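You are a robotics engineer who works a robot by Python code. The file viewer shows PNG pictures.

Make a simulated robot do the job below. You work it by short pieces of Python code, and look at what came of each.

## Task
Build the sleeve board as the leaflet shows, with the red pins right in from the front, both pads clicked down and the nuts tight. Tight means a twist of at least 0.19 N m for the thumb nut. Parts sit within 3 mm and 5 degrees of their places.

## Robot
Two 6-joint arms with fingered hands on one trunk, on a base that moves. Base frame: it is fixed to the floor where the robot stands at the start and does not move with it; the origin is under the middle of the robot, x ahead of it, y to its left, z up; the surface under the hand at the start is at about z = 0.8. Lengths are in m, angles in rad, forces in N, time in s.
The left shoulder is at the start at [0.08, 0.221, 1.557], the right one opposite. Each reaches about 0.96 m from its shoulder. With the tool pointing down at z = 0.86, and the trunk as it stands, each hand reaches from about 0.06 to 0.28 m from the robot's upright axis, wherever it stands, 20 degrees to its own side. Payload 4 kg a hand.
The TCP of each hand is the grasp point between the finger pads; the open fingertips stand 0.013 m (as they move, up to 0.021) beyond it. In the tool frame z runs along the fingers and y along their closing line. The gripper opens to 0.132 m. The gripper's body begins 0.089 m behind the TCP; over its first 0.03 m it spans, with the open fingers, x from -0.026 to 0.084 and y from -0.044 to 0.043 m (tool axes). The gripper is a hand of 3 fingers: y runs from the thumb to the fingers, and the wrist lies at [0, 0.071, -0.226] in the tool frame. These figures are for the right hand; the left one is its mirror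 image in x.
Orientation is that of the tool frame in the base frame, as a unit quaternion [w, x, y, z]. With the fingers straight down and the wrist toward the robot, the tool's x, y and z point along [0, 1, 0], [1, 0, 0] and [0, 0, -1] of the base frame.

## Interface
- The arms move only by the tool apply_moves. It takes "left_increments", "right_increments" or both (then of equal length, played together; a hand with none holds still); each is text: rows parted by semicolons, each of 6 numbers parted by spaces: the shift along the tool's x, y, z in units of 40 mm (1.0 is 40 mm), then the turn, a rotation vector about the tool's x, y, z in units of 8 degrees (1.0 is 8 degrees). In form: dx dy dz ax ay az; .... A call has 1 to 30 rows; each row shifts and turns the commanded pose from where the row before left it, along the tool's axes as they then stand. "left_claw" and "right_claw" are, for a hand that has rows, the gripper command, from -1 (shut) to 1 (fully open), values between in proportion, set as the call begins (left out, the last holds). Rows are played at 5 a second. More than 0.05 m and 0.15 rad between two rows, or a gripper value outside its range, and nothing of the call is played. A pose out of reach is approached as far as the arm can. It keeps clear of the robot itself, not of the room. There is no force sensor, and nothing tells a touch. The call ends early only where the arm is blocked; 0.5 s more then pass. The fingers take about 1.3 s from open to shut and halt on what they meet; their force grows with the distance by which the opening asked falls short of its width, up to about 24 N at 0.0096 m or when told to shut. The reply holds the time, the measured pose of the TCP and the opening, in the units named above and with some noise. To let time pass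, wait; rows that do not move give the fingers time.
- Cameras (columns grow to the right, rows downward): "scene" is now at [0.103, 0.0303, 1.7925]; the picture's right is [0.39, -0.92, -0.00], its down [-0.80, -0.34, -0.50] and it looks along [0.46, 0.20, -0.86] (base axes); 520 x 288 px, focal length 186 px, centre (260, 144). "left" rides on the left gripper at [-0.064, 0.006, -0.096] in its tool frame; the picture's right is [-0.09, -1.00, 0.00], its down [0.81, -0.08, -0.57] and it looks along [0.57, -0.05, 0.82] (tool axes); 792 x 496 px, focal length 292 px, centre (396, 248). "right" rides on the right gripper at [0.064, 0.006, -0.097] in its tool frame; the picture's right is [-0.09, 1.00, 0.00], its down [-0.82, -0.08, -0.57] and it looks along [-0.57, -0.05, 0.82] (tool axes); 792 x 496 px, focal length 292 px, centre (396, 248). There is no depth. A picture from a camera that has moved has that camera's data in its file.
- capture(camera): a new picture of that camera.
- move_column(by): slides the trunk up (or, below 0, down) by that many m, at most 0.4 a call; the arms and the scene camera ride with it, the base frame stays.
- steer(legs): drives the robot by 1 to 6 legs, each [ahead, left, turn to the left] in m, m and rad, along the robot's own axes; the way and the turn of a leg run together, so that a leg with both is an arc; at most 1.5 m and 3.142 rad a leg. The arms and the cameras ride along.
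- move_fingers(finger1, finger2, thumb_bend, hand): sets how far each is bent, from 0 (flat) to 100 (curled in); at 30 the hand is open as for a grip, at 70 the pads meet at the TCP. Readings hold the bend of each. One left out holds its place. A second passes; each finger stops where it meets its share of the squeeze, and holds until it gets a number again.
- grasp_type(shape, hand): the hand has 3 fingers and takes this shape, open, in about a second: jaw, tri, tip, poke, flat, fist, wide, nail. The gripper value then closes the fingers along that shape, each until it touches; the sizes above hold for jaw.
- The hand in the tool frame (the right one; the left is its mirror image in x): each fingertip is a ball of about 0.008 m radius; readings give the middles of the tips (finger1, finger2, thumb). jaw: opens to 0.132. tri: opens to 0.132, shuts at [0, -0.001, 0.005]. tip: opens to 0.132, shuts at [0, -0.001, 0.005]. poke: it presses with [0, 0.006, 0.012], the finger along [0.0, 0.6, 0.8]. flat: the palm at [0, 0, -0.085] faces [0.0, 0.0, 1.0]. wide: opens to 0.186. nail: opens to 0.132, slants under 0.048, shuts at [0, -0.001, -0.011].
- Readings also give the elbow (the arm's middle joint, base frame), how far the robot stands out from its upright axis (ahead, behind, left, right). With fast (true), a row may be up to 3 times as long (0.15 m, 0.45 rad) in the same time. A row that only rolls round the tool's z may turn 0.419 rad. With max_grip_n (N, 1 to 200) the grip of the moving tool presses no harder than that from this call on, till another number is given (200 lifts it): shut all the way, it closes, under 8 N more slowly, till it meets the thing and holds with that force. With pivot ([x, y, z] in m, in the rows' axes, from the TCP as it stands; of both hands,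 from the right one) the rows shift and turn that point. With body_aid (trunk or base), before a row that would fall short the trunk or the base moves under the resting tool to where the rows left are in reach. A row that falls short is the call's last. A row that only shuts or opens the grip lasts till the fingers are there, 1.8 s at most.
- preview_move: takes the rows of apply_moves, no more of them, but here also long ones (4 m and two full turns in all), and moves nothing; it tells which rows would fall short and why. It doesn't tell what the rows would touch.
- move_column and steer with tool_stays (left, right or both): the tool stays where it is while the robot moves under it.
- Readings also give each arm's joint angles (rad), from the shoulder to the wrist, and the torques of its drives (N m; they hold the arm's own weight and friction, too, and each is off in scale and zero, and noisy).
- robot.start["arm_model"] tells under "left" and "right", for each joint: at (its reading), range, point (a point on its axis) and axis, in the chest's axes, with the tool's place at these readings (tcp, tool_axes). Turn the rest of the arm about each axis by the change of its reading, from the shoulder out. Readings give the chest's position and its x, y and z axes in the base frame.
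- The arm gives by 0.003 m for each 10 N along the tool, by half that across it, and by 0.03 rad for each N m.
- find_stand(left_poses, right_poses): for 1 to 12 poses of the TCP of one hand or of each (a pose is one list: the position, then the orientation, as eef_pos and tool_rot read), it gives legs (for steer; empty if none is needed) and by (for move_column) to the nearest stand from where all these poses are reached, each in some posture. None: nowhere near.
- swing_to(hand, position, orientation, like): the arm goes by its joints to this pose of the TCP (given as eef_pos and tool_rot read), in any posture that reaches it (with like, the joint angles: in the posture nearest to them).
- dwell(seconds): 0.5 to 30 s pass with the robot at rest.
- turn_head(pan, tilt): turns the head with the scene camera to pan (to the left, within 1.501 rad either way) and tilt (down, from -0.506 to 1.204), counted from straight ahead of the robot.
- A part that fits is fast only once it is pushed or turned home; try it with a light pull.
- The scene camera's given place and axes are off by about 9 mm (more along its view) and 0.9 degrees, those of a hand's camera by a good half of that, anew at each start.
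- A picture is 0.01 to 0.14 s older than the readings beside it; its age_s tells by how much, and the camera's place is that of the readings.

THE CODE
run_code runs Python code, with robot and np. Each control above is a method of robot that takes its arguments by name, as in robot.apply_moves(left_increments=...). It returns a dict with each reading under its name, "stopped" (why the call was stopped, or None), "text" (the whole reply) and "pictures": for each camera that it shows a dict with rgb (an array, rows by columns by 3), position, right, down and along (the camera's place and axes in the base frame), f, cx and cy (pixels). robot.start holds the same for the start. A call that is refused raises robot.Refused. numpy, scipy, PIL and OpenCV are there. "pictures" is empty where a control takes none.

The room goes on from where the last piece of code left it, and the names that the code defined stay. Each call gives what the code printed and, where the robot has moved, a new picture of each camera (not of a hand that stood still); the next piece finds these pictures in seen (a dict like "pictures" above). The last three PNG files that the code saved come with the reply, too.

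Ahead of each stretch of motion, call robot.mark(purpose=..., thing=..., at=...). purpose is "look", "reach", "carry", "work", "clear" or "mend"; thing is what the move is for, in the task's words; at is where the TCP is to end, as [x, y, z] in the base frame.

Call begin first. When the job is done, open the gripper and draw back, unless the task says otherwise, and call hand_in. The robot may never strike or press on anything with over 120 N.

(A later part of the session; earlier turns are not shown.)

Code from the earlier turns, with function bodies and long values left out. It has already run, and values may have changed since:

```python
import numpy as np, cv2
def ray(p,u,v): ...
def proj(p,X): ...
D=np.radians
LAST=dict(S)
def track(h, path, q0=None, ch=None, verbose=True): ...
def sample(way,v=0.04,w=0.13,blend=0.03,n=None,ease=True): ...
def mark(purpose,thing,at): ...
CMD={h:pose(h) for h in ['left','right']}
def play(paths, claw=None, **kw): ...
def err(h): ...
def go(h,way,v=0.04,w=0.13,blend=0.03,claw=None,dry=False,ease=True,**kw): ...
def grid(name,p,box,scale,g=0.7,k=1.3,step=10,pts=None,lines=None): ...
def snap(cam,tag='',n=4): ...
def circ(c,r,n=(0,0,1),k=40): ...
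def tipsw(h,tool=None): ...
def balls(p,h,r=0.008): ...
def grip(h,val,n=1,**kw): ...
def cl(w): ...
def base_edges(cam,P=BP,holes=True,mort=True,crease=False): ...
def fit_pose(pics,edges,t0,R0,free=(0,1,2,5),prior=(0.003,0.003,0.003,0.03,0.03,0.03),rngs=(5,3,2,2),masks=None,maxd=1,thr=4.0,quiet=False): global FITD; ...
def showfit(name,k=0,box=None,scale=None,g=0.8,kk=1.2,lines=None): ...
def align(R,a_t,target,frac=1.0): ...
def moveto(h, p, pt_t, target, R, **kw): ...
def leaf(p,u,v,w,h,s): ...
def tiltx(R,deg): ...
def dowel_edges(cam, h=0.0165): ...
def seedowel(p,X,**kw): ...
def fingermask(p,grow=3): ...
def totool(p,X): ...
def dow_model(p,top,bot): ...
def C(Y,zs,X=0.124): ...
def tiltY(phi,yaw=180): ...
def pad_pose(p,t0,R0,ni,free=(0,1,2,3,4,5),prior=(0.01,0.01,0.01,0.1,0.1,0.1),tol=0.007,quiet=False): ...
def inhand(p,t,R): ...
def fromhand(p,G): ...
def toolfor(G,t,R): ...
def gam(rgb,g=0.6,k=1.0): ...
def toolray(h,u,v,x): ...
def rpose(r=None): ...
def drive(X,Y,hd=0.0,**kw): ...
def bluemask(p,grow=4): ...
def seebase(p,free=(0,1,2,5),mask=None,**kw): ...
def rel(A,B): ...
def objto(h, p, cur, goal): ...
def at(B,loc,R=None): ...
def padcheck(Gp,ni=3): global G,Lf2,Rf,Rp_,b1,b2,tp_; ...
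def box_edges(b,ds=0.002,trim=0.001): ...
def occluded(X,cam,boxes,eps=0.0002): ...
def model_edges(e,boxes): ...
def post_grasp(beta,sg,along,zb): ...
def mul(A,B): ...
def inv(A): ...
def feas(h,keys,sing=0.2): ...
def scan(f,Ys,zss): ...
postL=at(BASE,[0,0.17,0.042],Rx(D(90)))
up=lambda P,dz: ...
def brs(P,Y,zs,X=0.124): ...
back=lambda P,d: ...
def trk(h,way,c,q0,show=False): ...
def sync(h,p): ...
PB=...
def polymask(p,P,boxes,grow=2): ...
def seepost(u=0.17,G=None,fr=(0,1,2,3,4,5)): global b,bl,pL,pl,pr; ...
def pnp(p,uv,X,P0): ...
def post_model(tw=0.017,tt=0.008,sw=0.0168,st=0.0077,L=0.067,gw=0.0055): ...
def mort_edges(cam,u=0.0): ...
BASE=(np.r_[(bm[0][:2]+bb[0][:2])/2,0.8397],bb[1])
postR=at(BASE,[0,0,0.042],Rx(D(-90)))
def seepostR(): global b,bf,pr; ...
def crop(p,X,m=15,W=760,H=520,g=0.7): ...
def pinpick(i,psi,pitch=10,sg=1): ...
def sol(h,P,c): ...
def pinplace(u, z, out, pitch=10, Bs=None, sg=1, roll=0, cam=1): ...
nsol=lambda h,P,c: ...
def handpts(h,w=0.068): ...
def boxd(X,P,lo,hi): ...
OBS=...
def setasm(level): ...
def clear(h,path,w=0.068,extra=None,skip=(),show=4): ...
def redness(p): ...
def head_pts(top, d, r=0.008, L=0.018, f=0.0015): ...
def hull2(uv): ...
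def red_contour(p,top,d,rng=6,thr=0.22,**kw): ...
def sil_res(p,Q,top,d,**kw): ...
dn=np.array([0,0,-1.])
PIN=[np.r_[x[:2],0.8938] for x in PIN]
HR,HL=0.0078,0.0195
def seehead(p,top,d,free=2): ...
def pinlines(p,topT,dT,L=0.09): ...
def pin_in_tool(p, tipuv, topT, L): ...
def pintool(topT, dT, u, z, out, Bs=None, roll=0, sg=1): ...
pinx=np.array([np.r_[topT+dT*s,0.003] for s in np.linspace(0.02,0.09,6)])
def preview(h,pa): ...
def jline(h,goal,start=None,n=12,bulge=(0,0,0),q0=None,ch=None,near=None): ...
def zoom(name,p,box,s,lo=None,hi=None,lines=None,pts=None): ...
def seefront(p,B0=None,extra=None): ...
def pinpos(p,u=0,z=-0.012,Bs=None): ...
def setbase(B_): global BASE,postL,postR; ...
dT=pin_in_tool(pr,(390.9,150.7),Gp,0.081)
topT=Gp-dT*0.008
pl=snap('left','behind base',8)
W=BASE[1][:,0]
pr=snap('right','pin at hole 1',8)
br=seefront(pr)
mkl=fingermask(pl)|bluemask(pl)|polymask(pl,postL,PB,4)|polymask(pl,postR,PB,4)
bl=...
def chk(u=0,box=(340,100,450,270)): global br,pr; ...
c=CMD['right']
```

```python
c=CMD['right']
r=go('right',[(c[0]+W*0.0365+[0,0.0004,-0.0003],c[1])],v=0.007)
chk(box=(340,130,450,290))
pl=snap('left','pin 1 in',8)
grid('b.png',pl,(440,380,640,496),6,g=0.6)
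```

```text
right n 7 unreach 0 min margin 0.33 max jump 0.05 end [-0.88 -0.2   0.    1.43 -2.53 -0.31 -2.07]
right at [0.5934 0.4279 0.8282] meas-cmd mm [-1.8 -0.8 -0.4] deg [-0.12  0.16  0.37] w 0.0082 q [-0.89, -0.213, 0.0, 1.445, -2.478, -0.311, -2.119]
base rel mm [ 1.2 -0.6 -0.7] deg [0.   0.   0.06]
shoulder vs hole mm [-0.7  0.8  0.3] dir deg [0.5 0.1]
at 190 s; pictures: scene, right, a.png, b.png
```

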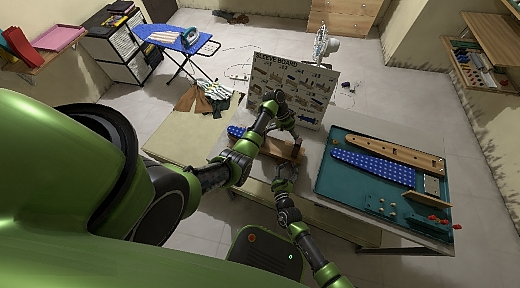

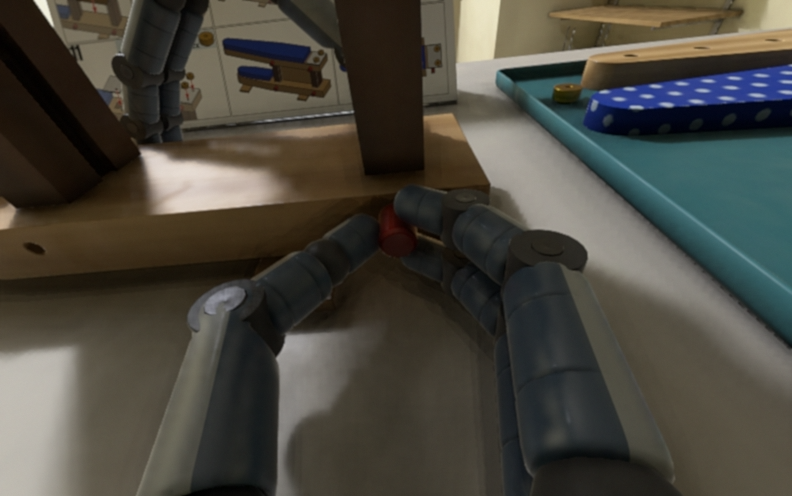

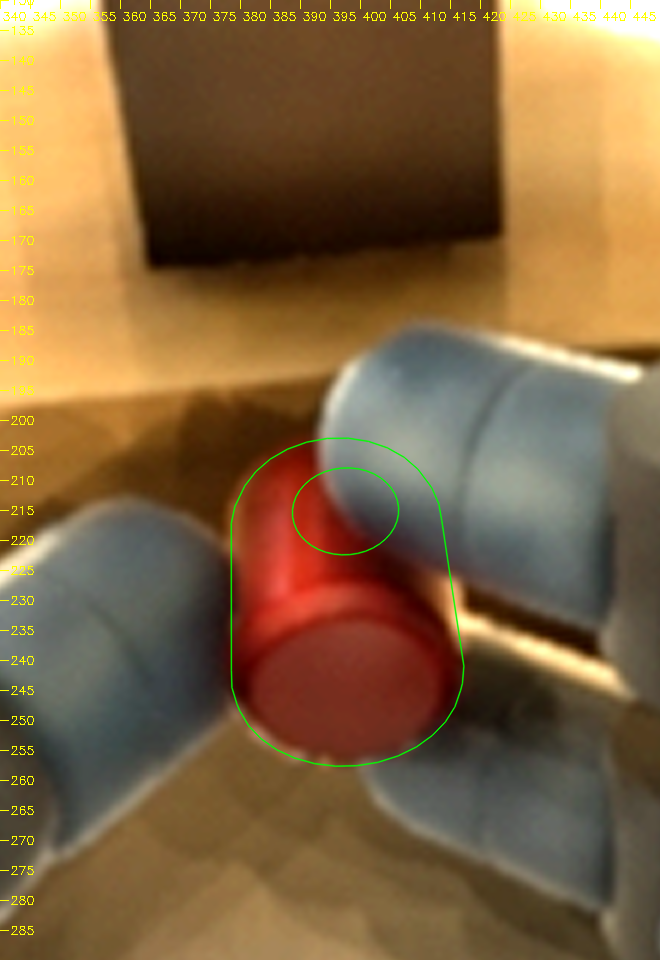

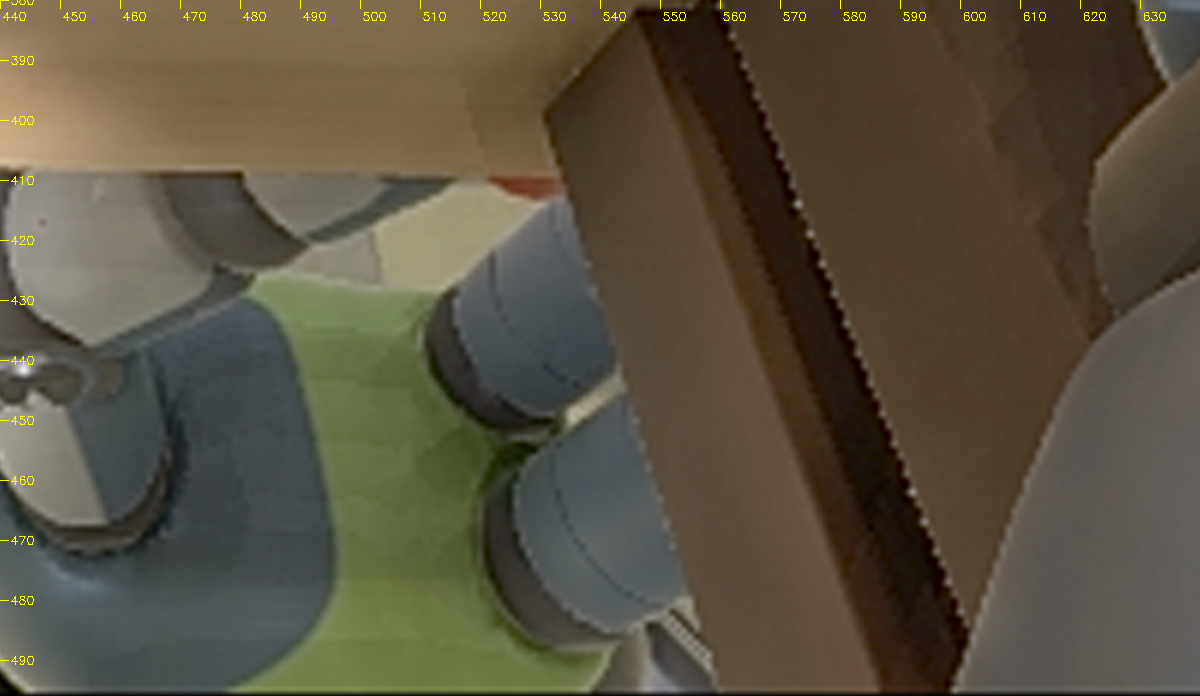

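```python
c=CMD['right'];cpush=c
r=go('right',[(c[0]+W*0.007,c[1])],v=0.004)
chk(box=(340,130,450,290))
pl2=snap('left','pin 1 pressed',8)
bl2=fit_pose([pl2],lambda c:base_edges(c,holes=False,mort=False,crease=True),*bl,free=(0,1,2,5),prior=(0.004,0.004,0.001,1,1,0.02),masks=[mkl],thr=2.5);rel(bl2,BASE);err('left')
print(((tipsw('left',pl2['tool'])-bl2[0])@bl2[1]*1e3).round(1))
```

```text
right n 2 unreach 0 min margin 0.28 max jump 0.08 end [-0.86 -0.19  0.    1.42 -2.58 -0.3  -2.02]
right at [0.5982 0.4274 0.8278] meas-cmd mm [-3.9 -1.5 -0.8] deg [-0.13  0.08  0.38] w 0.0093 q [-0.873, -0.204, 0.0, 1.435, -2.534, -0.304, -2.066]
base rel mm [ 4.5  0.  -0.3] deg [0.   0.   0.78]
shoulder vs hole mm [ 0.7  0.2 -0.3] dir deg [-0.1  0.2]
fit d mm [ 3.18 -1.85 -0.37] deg [0.   0.   0.41] n 222 inl 153 med 0.34 sd [0.47 0.32 0.15 3.6 ]
rel mm [ 0.8 -1.7 -0.4] deg [0.   0.   0.02]
left at [0.7136 0.5112 0.8231] meas-cmd mm [ 1.6 -0.7 -0.6] deg [ 0.18 -0.3   0.78] w 0.1601 q [-0.017, 0.463, 0.0, 1.18, 0.703, -1.742, 1.686]
[[ 76.4 172.7 -13.9]
 [ 52.8 174.2 -11.7]
 [ 53.9  -2.  -11.5]]
at 191 s; pictures: scene, right, a.png
```

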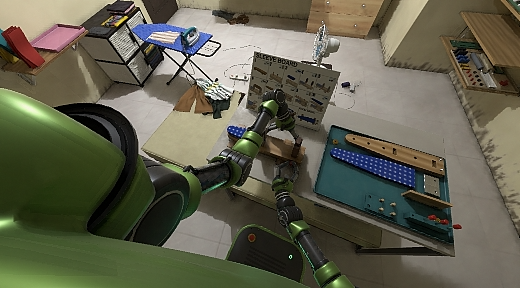

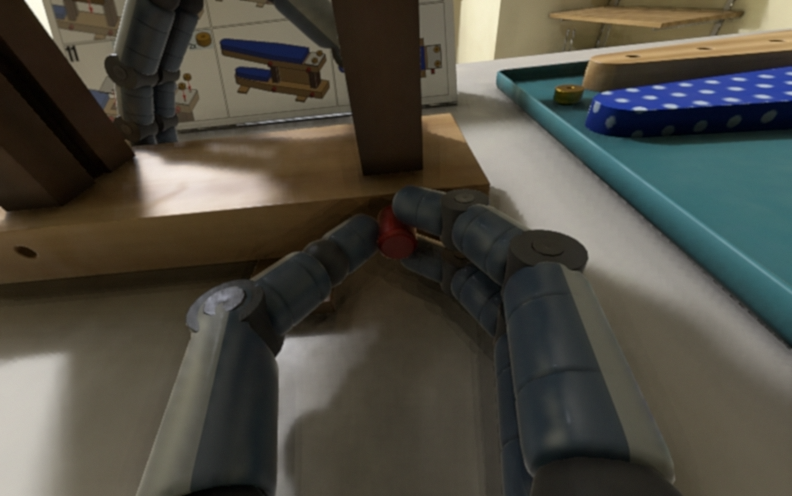

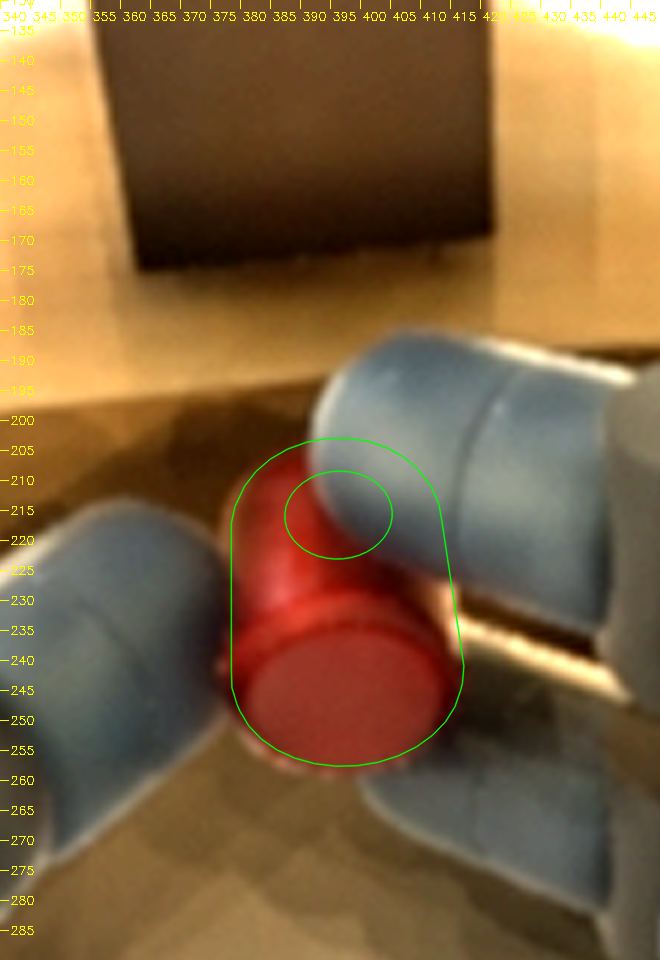

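```python
c=CMD['right'];brp=br
r=go('right',[(c[0]-W*0.008,c[1])],v=0.004)
chk(box=(340,130,450,290))
pl3=snap('left','pin 1 pulled',8)
bl3=fit_pose([pl3],lambda c:base_edges(c,holes=False,mort=False,crease=True),*bl2,free=(0,1,2,5),prior=(0.004,0.004,0.001,1,1,0.02),masks=[mkl],thr=2.5);rel(bl3,BASE);err('left')
print(((tipsw('left',pl3['tool'])-bl3[0])@bl3[1]*1e3).round(1))
```

```text
right n 2 unreach 0 min margin 0.31 max jump 0.03 end [-0.88 -0.2   0.    1.42 -2.52 -0.31 -2.07]
right at [0.594  0.4278 0.8285] meas-cmd mm [-0.2 -1.  -0.1] deg [-0.05  0.15  0.12] w 0.0088 q [-0.89, -0.213, 0.0, 1.445, -2.482, -0.312, -2.114]
base rel mm [ 3.9 -0.1 -0. ] deg [0.   0.   0.61]
shoulder vs hole mm [-2.8  0.6 -0.2] dir deg [-0.1  0.1]
fit d mm [ 0.49  0.4  -0.57] deg [0.   0.   0.25] n 242 inl 202 med 0.24 sd [0.25 0.21 0.12 1.93]
rel mm [ 1.3 -1.4 -0.9] deg [0.   0.   0.27]
left at [0.7143 0.5118 0.8218] meas-cmd mm [ 2.3 -0.1 -1.9] deg [ 0.08 -0.16  0.67] w 0.1618 q [-0.017, 0.459, 0.0, 1.185, 0.703, -1.745, 1.686]
[[ 77.3 172.5 -14.5]
 [ 53.8 174.1 -12.2]
 [ 53.5  -2.1 -12. ]]
at 192 s; pictures: scene, right, a.png
```

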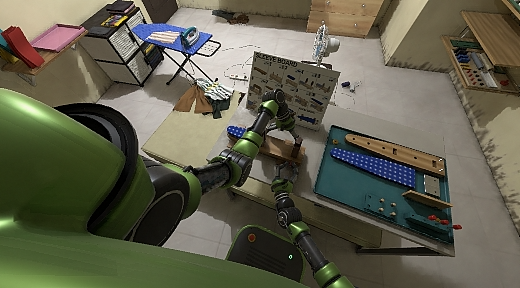

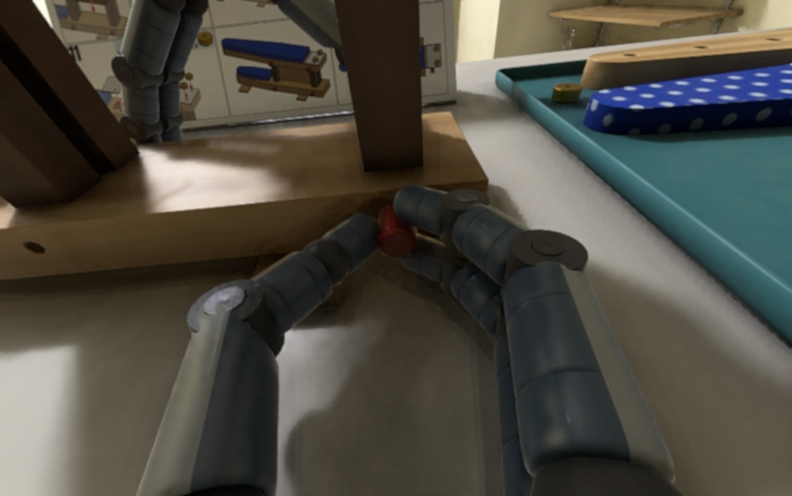

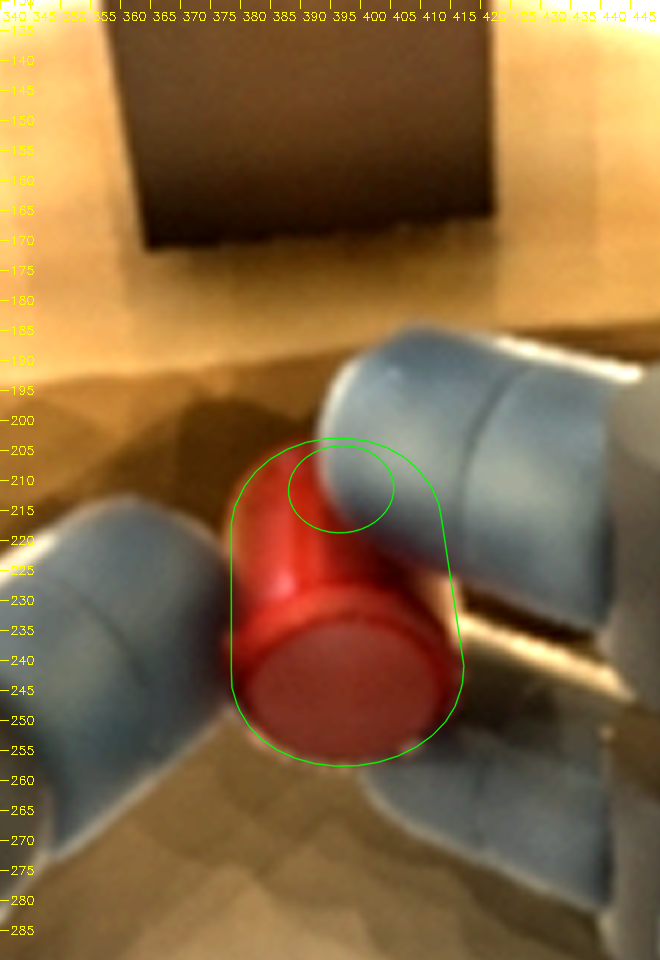

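```python
c=CMD['right']
r=go('right',[(c[0]+W*0.012,c[1])],v=0.004,claw=cl(0.0),max_grip_n=16)
chk(box=(340,130,450,290));err('left')
```

```text
right n 4 unreach 0 min margin 0.27 max jump 0.04 end [-0.85 -0.18  0.    1.41 -2.6  -0.3  -2.01]
right at [0.6014 0.4282 0.8287] meas-cmd mm [-4.7 -0.8  0.1] deg [-0.2   0.17  0.29] w 0.009 q [-0.864, -0.201, 0.0, 1.435, -2.553, -0.293, -2.051]
base rel mm [7.2 0.9 0.1] deg [0.   0.   1.33]
shoulder vs hole mm [1.3 0.6 0.1] dir deg [-0.6  0.1]
left at [0.7161 0.5127 0.8228] meas-cmd mm [ 4.1  0.8 -0.9] deg [ 0.2  -0.42  1.35] w 0.1576 q [-0.017, 0.463, 0.0, 1.183, 0.705, -1.735, 1.693]
at 194 s; pictures: scene, right, left, a.png
```

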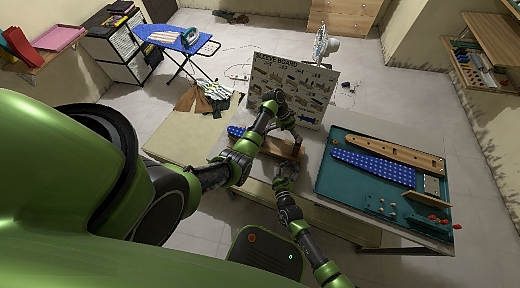

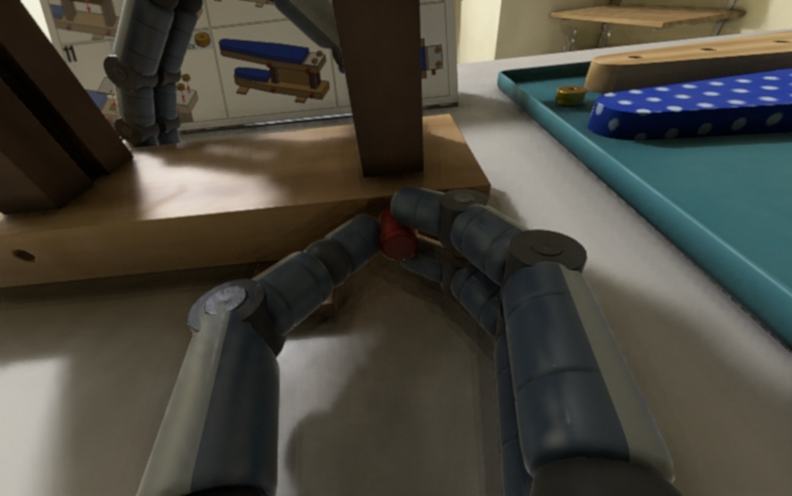

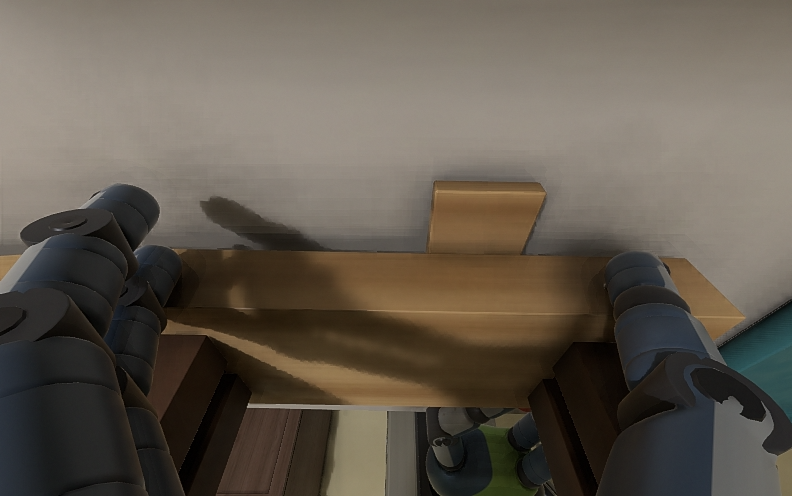

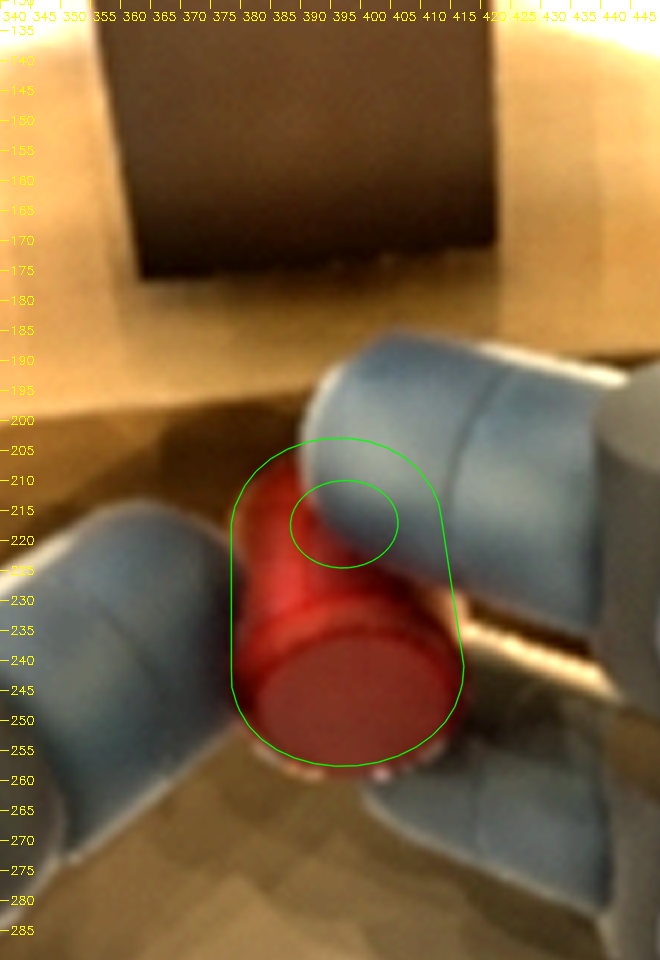

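```python
c=CMD['right']
mark('clear','first red pin',c[0]-W*0.04)
r=play({'right':[(c[0]-W*0.0025,c[1]),(c[0]-W*0.005,c[1])]})
c=CMD['right']
r=play({'right':[c,c,(c[0]-W*0.008,c[1]),(c[0]-W*0.022+[0,0,0.003],c[1]),(c[0]-W*0.034+[0,-0.003,0.010],c[1])]},{'right':cl(0.026)},max_grip_n=8)
pr=snap('right','pin 1 released',8);prel=pr
br=seefront(pr);setbase((br[0]-W*0.001,br[1]))
hp=at(br,[-0.065,0,-0.012])[0];V=hull2(proj(pr,head_pts(hp,br[1][:,0],HR,HL)))[1]
zoom('a.png',pr,(340,130,450,270),7,lines=[np.vstack([V,V[:1]])])
del OBS['pin0']
pk=pinpick(1,120,pitch=8);pre=up(pk,0.03)
s1=(CMD['right'][0]+[-0.005,-0.03,0.035],CMD['right'][1])
way=[s1]+jline('right',(pre[0]+[0,0.015,0.02],pre[1]),start=s1,bulge=(0.03,0,0.015))+[pre]
pa=sample([CMD['right']]+way,w=0.145);track('right',pa);clear('right',pa,w=0.026,show=6)
```

```text
base rel mm [ 4.6 -0.5 -0.7] deg [0.   0.   0.49]
right n 23 unreach 0 min margin 0.30 max jump 0.14 end [ 0.63  0.09  0.    1.99 -0.16 -1.38 -2.7 ]
clear [('pin1', 15, 22.0, 0), ('pin2', 17, 22.0, 10), ('table', 27, 0.0, 7), ('base', 35, 0.0, 10), ('f1', 37, 0.0, 10), ('tray', 38, 3.0, 7)]
at 197 s; pictures: scene, right, a.png
```

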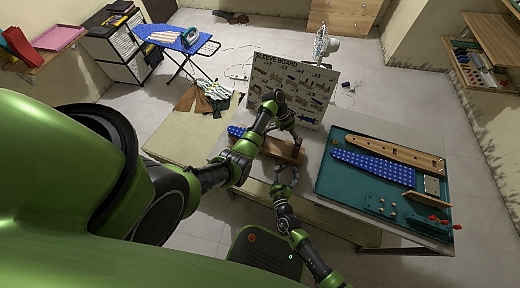

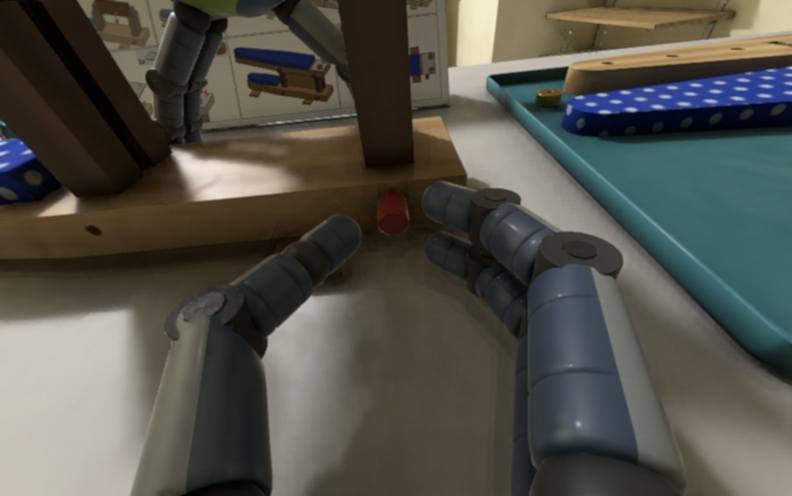

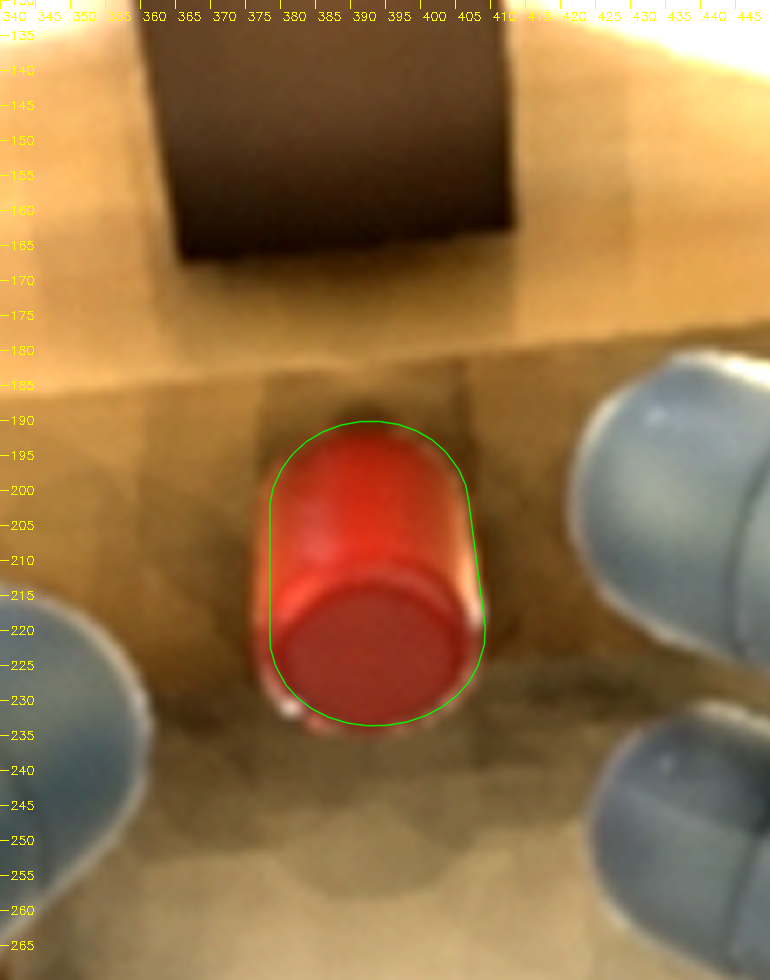

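```python
pk=pinpick(1,120,pitch=10);pre=up(pk,0.03)
way=[s1]+jline('right',(pre[0]+[0,0.015,0.02],pre[1]),start=s1,bulge=(0.03,0,0.015))+[pre]
mark('reach','second red pin',pk[0])
r=go('right',way,w=0.145)
pr=snap('right','pre pin 2',6);top=seehead(pr,PIN[1],dn)
pk=(pk[0]+top-PIN[1]+[0,0,-0.0007],pk[1])
r=go('right',[moveto('right',pr,[0,0,0],*pk)],v=0.02)
pr=snap('right','at pin 2',6);top=seehead(pr,PIN[1],dn)
tt,RR=pr['tool'];print('grip pt in tool',(RR.T@(top-[0,0,0.0085]-tt)*1e3).round(1),LAST['right_fingertips'])
V=hull2(proj(pr,head_pts(top,dn,HR,HL)))[1]
grid('a.png',pr,(290,140,500,300),5,lines=[np.vstack([V,V[:1]])]+balls(pr,'right'))
```

```text
right n 23 unreach 0 min margin 0.30 max jump 0.14 end [ 0.65  0.08  0.    2.   -0.13 -1.37 -2.7 ]
right at [ 0.5733 -0.1254  0.9191] meas-cmd mm [ 1.8  0.2 -0.6] deg [-0.1   0.02  0.13] w 0.0253 q [0.656, 0.072, 0.0, 2.011, -0.12, -1.372, -2.714]
head [ 0.5711 -0.123   0.8938] 51 0.28
right n 2 unreach 0 min margin 0.30 max jump 0.05 end [ 0.65  0.04  0.    1.95 -0.13 -1.28 -2.69]
right at [ 0.5705 -0.1261  0.8888] meas-cmd mm [ 1.  -0.5 -0.6] deg [-0.05  0.08 -0.3 ] w 0.0253 q [0.658, 0.042, 0.0, 1.953, -0.127, -1.288, -2.697]
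head [ 0.5703 -0.1233  0.8938] 56 0.53
grip pt in tool [-0.5  2.9  3.9] [[0.0117, 0.0207, 0.0053], [-0.0119, 0.0209, 0.0048], [-0.0004, -0.021, 0.0042]]
at 203 s; pictures: scene, right, a.png
```

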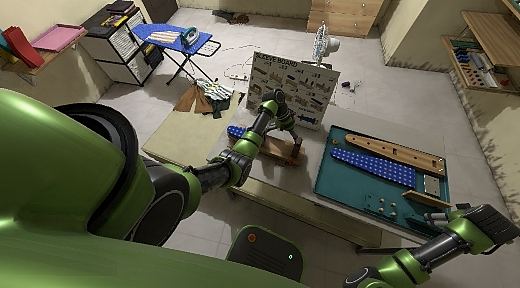

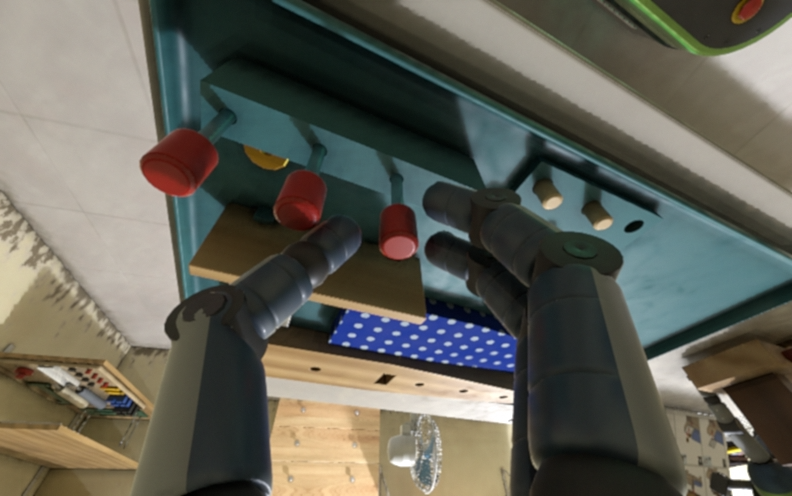

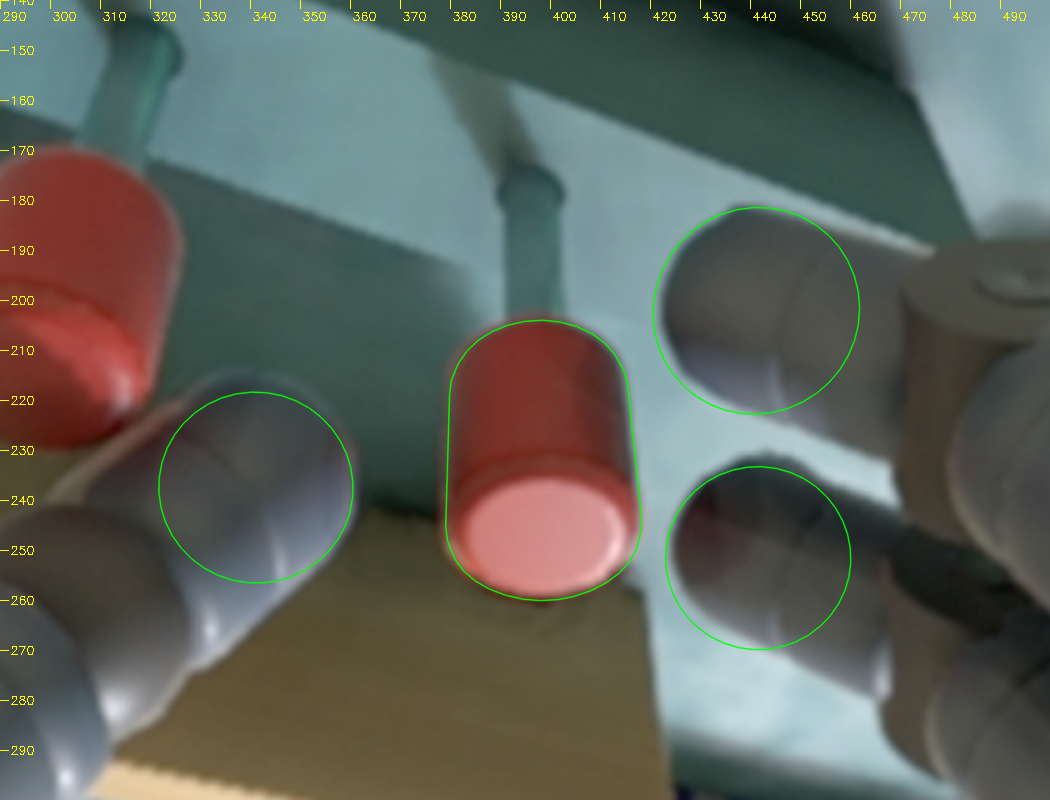

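```python
r=grip('right',cl(0.002),max_grip_n=8)
pr0=snap('right','pin 2 gripped',6)
mark('carry','second red pin',pinplace(0.17,-0.012,0)[0])
r=go('right',[up(CMD['right'],0.055)],v=0.018)
pr=snap('right','pin 2 lifted',6)
tt,RR=pr0['tool'];topT=RR.T@(top-tt)+[0,-0.0005,0];dT=RR.T@dn;Gp=topT+dT*0.0095
grid('a.png',pr,(340,120,450,270),7,lines=pinlines(pr,topT,dT));print(topT,dT)
del OBS['pin1']
OBS['h0']=(BASE,(-0.066,-0.008,-0.02),(-0.045,0.008,-0.004))
dT2=np.array([np.sin(D(7)),-0.025,0]);dT2[2]=np.sqrt(1-dT2@dT2)
pre=pintool(Gp-dT2*0.0095,dT2,0.17,-0.012,0.07+0.013)
hv=(pre[0]+[-0.006,-0.04,0.022],pre[1])
way=jline('right',hv,bulge=(0.02,0,0.015))+[pre]
pa=sample([CMD['right']]+way,w=0.145);track('right',pa)
clear('right',pa,w=0.008,extra=pinx,show=6)
preview('right',pa+[(pre[0]+W*0.04,pre[1]),(pre[0]+W*0.085,pre[1])])
```

```text
right w 0.0066 [[0.0121, 0.0094, 0.0054], [-0.0123, 0.0121, 0.0049], [-0.0008, -0.0111, 0.0041]] [70.0, 68.0, 68.0] t 204.8
right n 5 unreach 0 min margin 0.29 max jump 0.05 end [ 0.66  0.1   0.    2.05 -0.12 -1.44 -2.72]
right at [ 0.5709 -0.1259  0.9458] meas-cmd mm [ 1.4 -0.3  1.4] deg [-0.17  0.07 -0.2 ] w 0.0065 q [0.661, 0.098, 0.0, 2.059, -0.122, -1.449, -2.719]
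[-0.0019  0.0024 -0.0044] [ 0.1706 -0.0003  0.9853]
right n 23 unreach 0 min margin 0.16 max jump 0.14 end [-1.34  0.1   0.    1.11 -1.89 -0.67 -2.59]
clear [('table', 7, 22.0, 5), ('base', 9, 22.0, 27), ('post0', 23, 17.0, 27), ('h0', 23, 17.5, 27), ('dowels', 24, 4.0, 27), ('post1', 27, 22.0, 27)]
25 every row is in reach
right fingertips at the last pose, as now bent (base frame): [[0.424, 0.727, 0.84], [0.422, 0.724, 0.816], [0.416, 0.746, 0.828]]
at 206 s; pictures: scene, right, a.png
```

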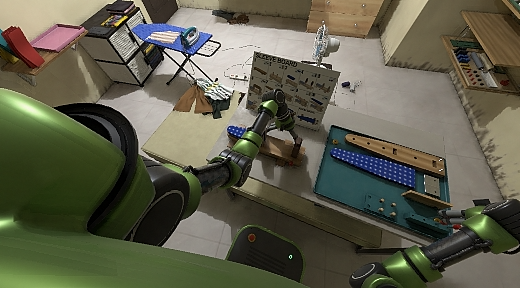

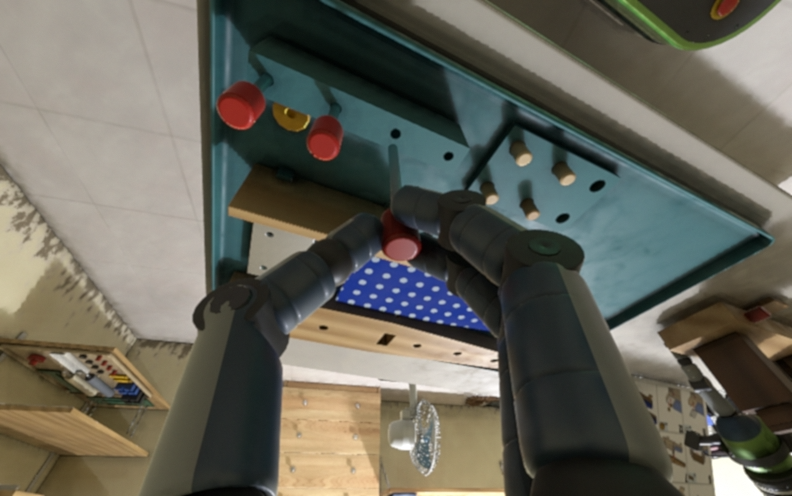

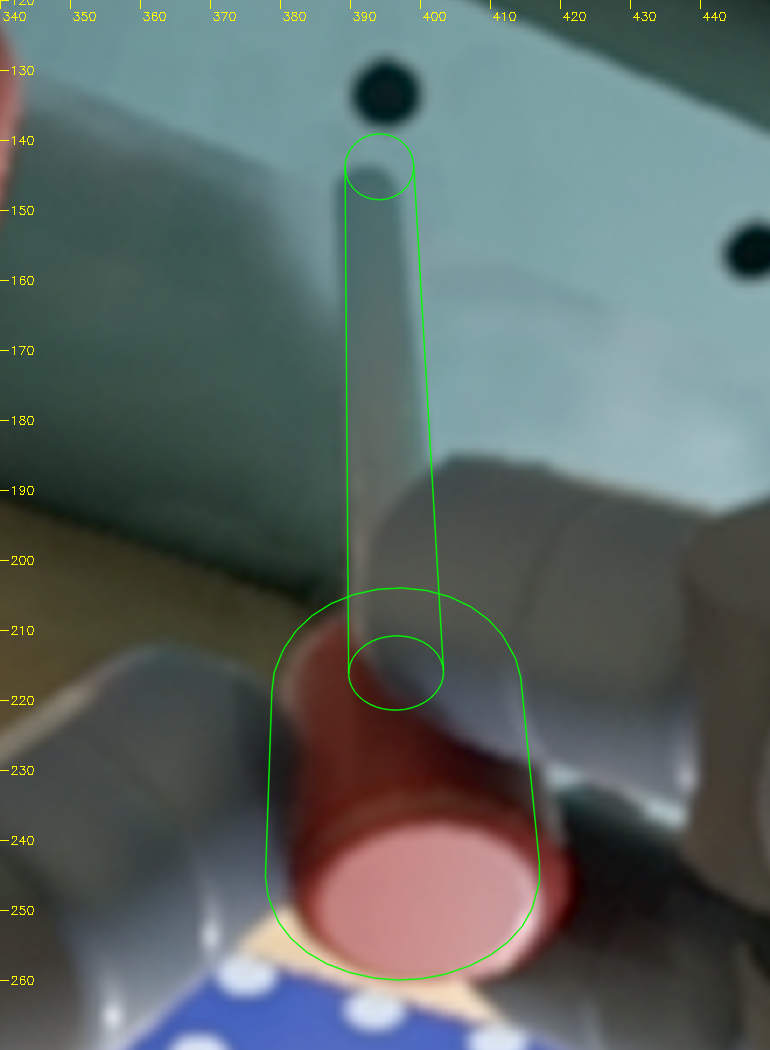

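```python
topT=topT+[-0.0003,0.0017,0]
dT=pin_in_tool(pr,(392.3,148.2),topT,0.089);Gp=topT+dT*0.0095;print(np.degrees(np.arcsin(dT[:2])))
dT2=dT+[-0.025,0,0];dT2/=np.linalg.norm(dT2)
pre=pintool(Gp-dT2*0.0095,dT2,0.17,-0.012,0.07+0.013)
hv=(pre[0]+[-0.006,-0.04,0.022],pre[1])
way=jline('right',hv,bulge=(0.02,0,0.015))+[pre]
r=go('right',way,w=0.145)
pr=snap('right','pin before hole 2',8)
br=seefront(pr)
zoom('a.png',pr,(360,110,430,270),7,lines=[proj(pr,circ(at(br,[-0.045,0.17,-0.012])[0],0.004,BASE[1][:,0]))]+pinlines(pr,Gp-dT2*0.0095,dT2))
hp=at(br,[-0.065,0,-0.012])[0];V=hull2(proj(pr,head_pts(hp,br[1][:,0],HR,HL)))[1];c_=V.mean(0).astype(int)
zoom('b.png',pr,(c_[0]-50,c_[1]-35,c_[0]+50,c_[1]+35),10,lines=[np.vstack([V,V[:1]])])
```

```text
[ 8.6141 -1.9733]
right n 23 unreach 0 min margin 0.15 max jump 0.14 end [-1.34  0.11  0.    1.1  -1.88 -0.68 -2.6 ]
right at [0.5103 0.5948 0.8281] meas-cmd mm [-0.9 -1.2 -1. ] deg [-0.03  0.   -0.06] w 0.0047 q [-1.351, 0.105, 0.0, 1.114, -1.866, -0.689, -2.615]
base rel mm [ 0.5 -1.5 -0.1] deg [ 0.    0.   -0.02]
at 212 s; pictures: scene, right, a.png, b.png
```

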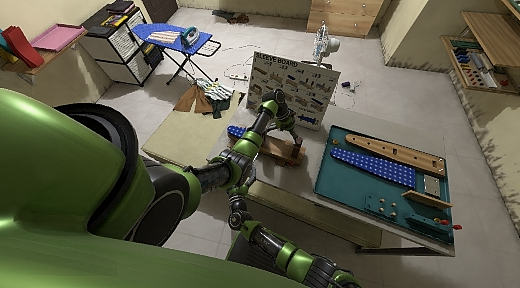

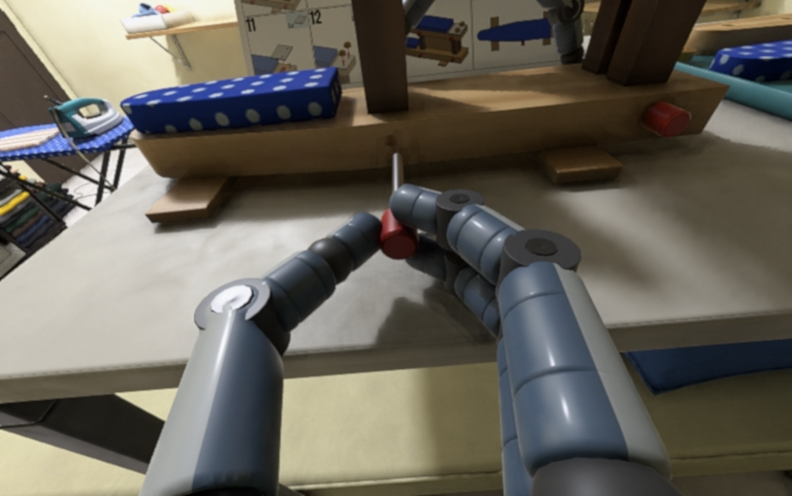

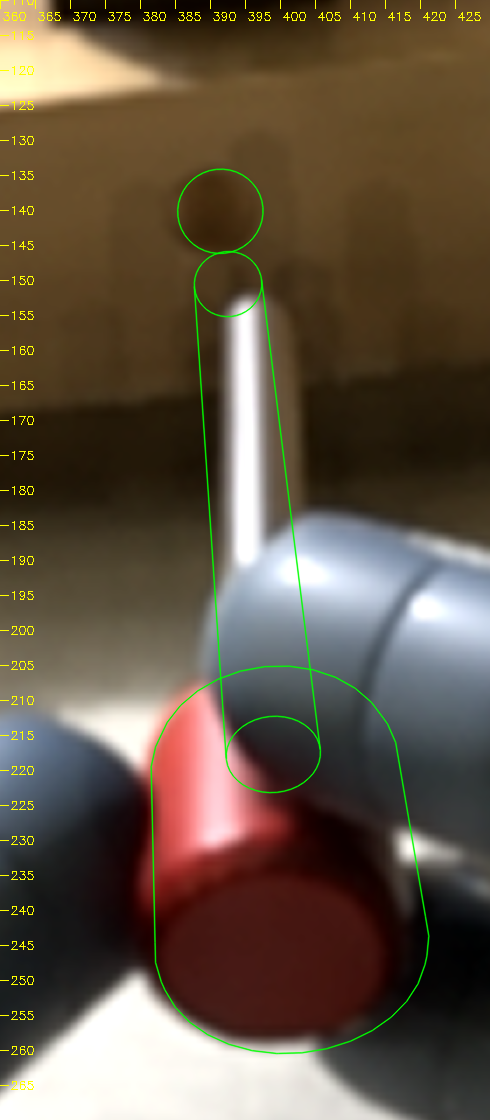

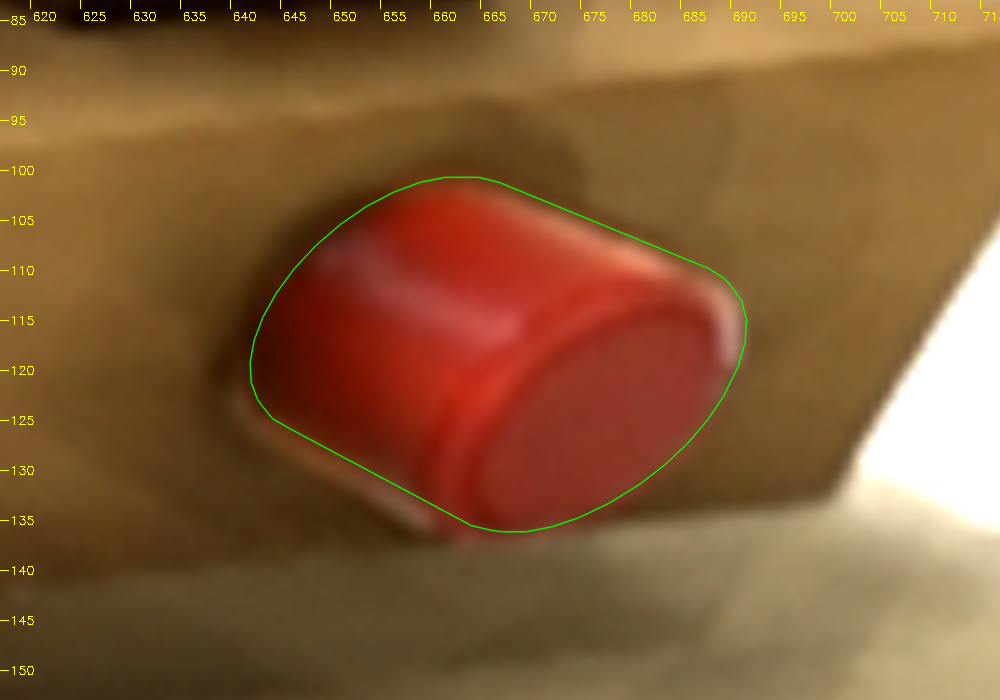

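```python
topT=topT+[0.0006,-0.0008,0]
dT=pin_in_tool(pr,(396.8,156.6),topT,0.089);print(np.degrees(np.arcsin(dT[:2])))
o,d=ray(pr,390.7,140.3);o=br[1].T@(o-br[0]);d=br[1].T@d;hl=o+d*(-0.045-o[0])/d[0];print(hl);pinpos(pr,u=0.17,Bs=br)
P=pintool(topT,dT,hl[1],hl[2]+0.0005,0.07+0.003,Bs=br);tgt=moveto('right',pr,[0,0,0],*P)
clear('right',[P,(P[0]+W*0.075,P[1])],w=0.006)
r=go('right',[(tgt[0]-W*0.004,tgt[1]),tgt],v=0.006,blend=0.003)
pr=snap('right','pin at hole 2',8);br=seefront(pr);pinpos(pr,u=0.17,Bs=br)
zoom('b.png',pr,(376,132,416,177),22,lines=[proj(pr,circ(at(br,[-0.045,hl[1],-0.012])[0],0.004,BASE[1][:,0]))])
```

```text
[4.5609 0.0256]
[-0.045   0.1705 -0.012 ]
shoulder vs hole mm [-84.1   0.2  -1.3] dir deg [-2.1 -2.7]
clear [('base', -2, 1.0, 0), ('table', 5, 0.5, 7), ('post1', 15, 1.0, 0), ('spad', 20, 1.0, 10)]
right n 2 unreach 0 min margin 0.46 max jump 0.12 end [-1.3   0.11  0.    1.08 -2.02 -0.64 -2.51]
right at [0.5222 0.5958 0.8298] meas-cmd mm [ 0.  -0.2 -0.4] deg [-0.21 -0.01  0.06] w 0.0047 q [-1.311, 0.103, 0.0, 1.089, -2.007, -0.646, -2.525]
base rel mm [-0.2 -1.  -0.2] deg [ 0.    0.   -0.14]
shoulder vs hole mm [-71.8   0.8   1.1] dir deg [ 0.4 -0. ]
at 213 s; pictures: scene, right, b.png
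```

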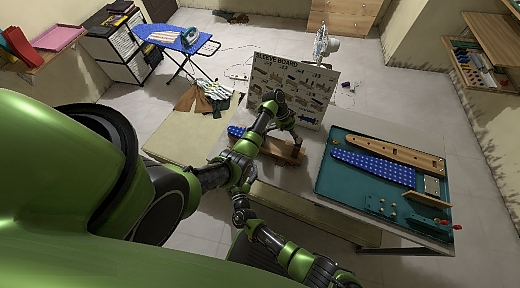

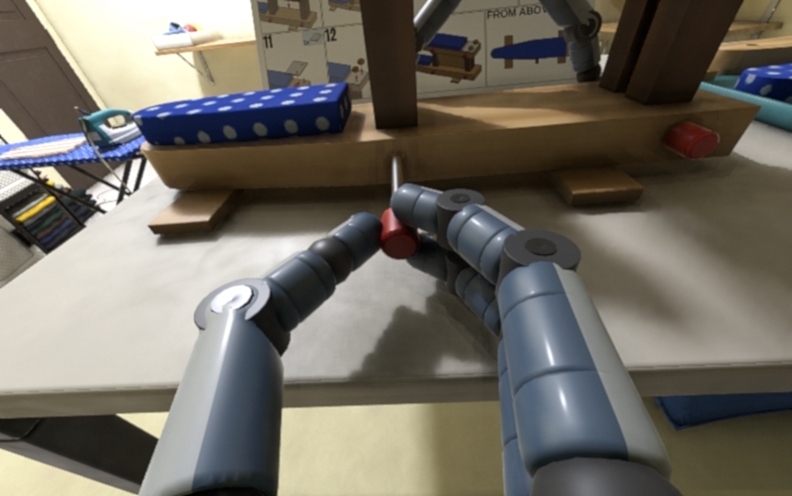

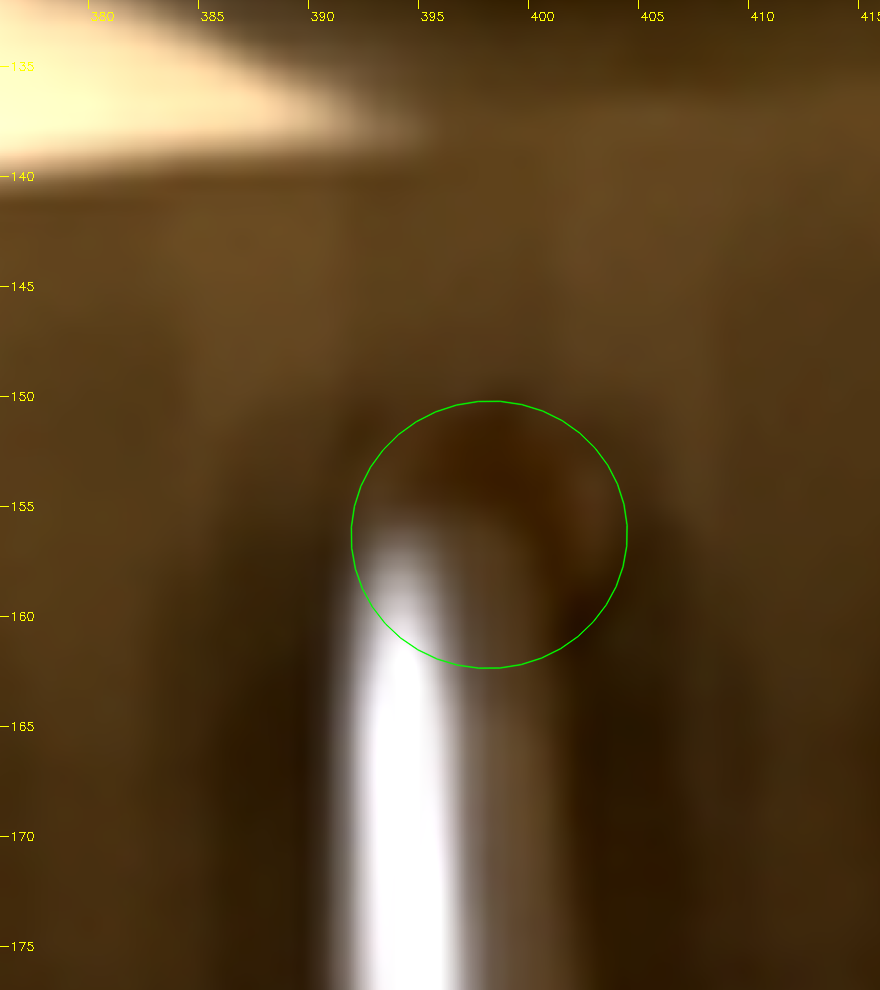

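```python
c=CMD['right'];W=BASE[1][:,0];U=BASE[1][:,1]
r=go('right',[(c[0]-U*0.0011+[0,0,0.0023],c[1])])
pr=snap('right','pin at hole 2',8);br=seefront(pr);pinpos(pr,u=0.17,Bs=br)
zoom('b.png',pr,(376,132,416,177),22,lines=[proj(pr,circ(at(br,[-0.045,hl[1],-0.012])[0],0.004,BASE[1][:,0]))]);print(LAST['clock'])
```

```text
right n 1 unreach 0 min margin 0.48 max jump 0.01 end [-1.3   0.1   0.    1.09 -2.01 -0.64 -2.52]
right at [0.5221 0.5941 0.8318] meas-cmd mm [-0.1 -0.8 -0.7] deg [-0.12 -0.02  0.14] w 0.0047 q [-1.311, 0.096, 0.0, 1.103, -1.997, -0.641, -2.536]
base rel mm [ 1.  -2.2  0.4] deg [0.   0.   0.18]
shoulder vs hole mm [-72.    1.1   2.8] dir deg [ 0.1 -0.1]
213.5
at 214 s; pictures: scene, b.png
```

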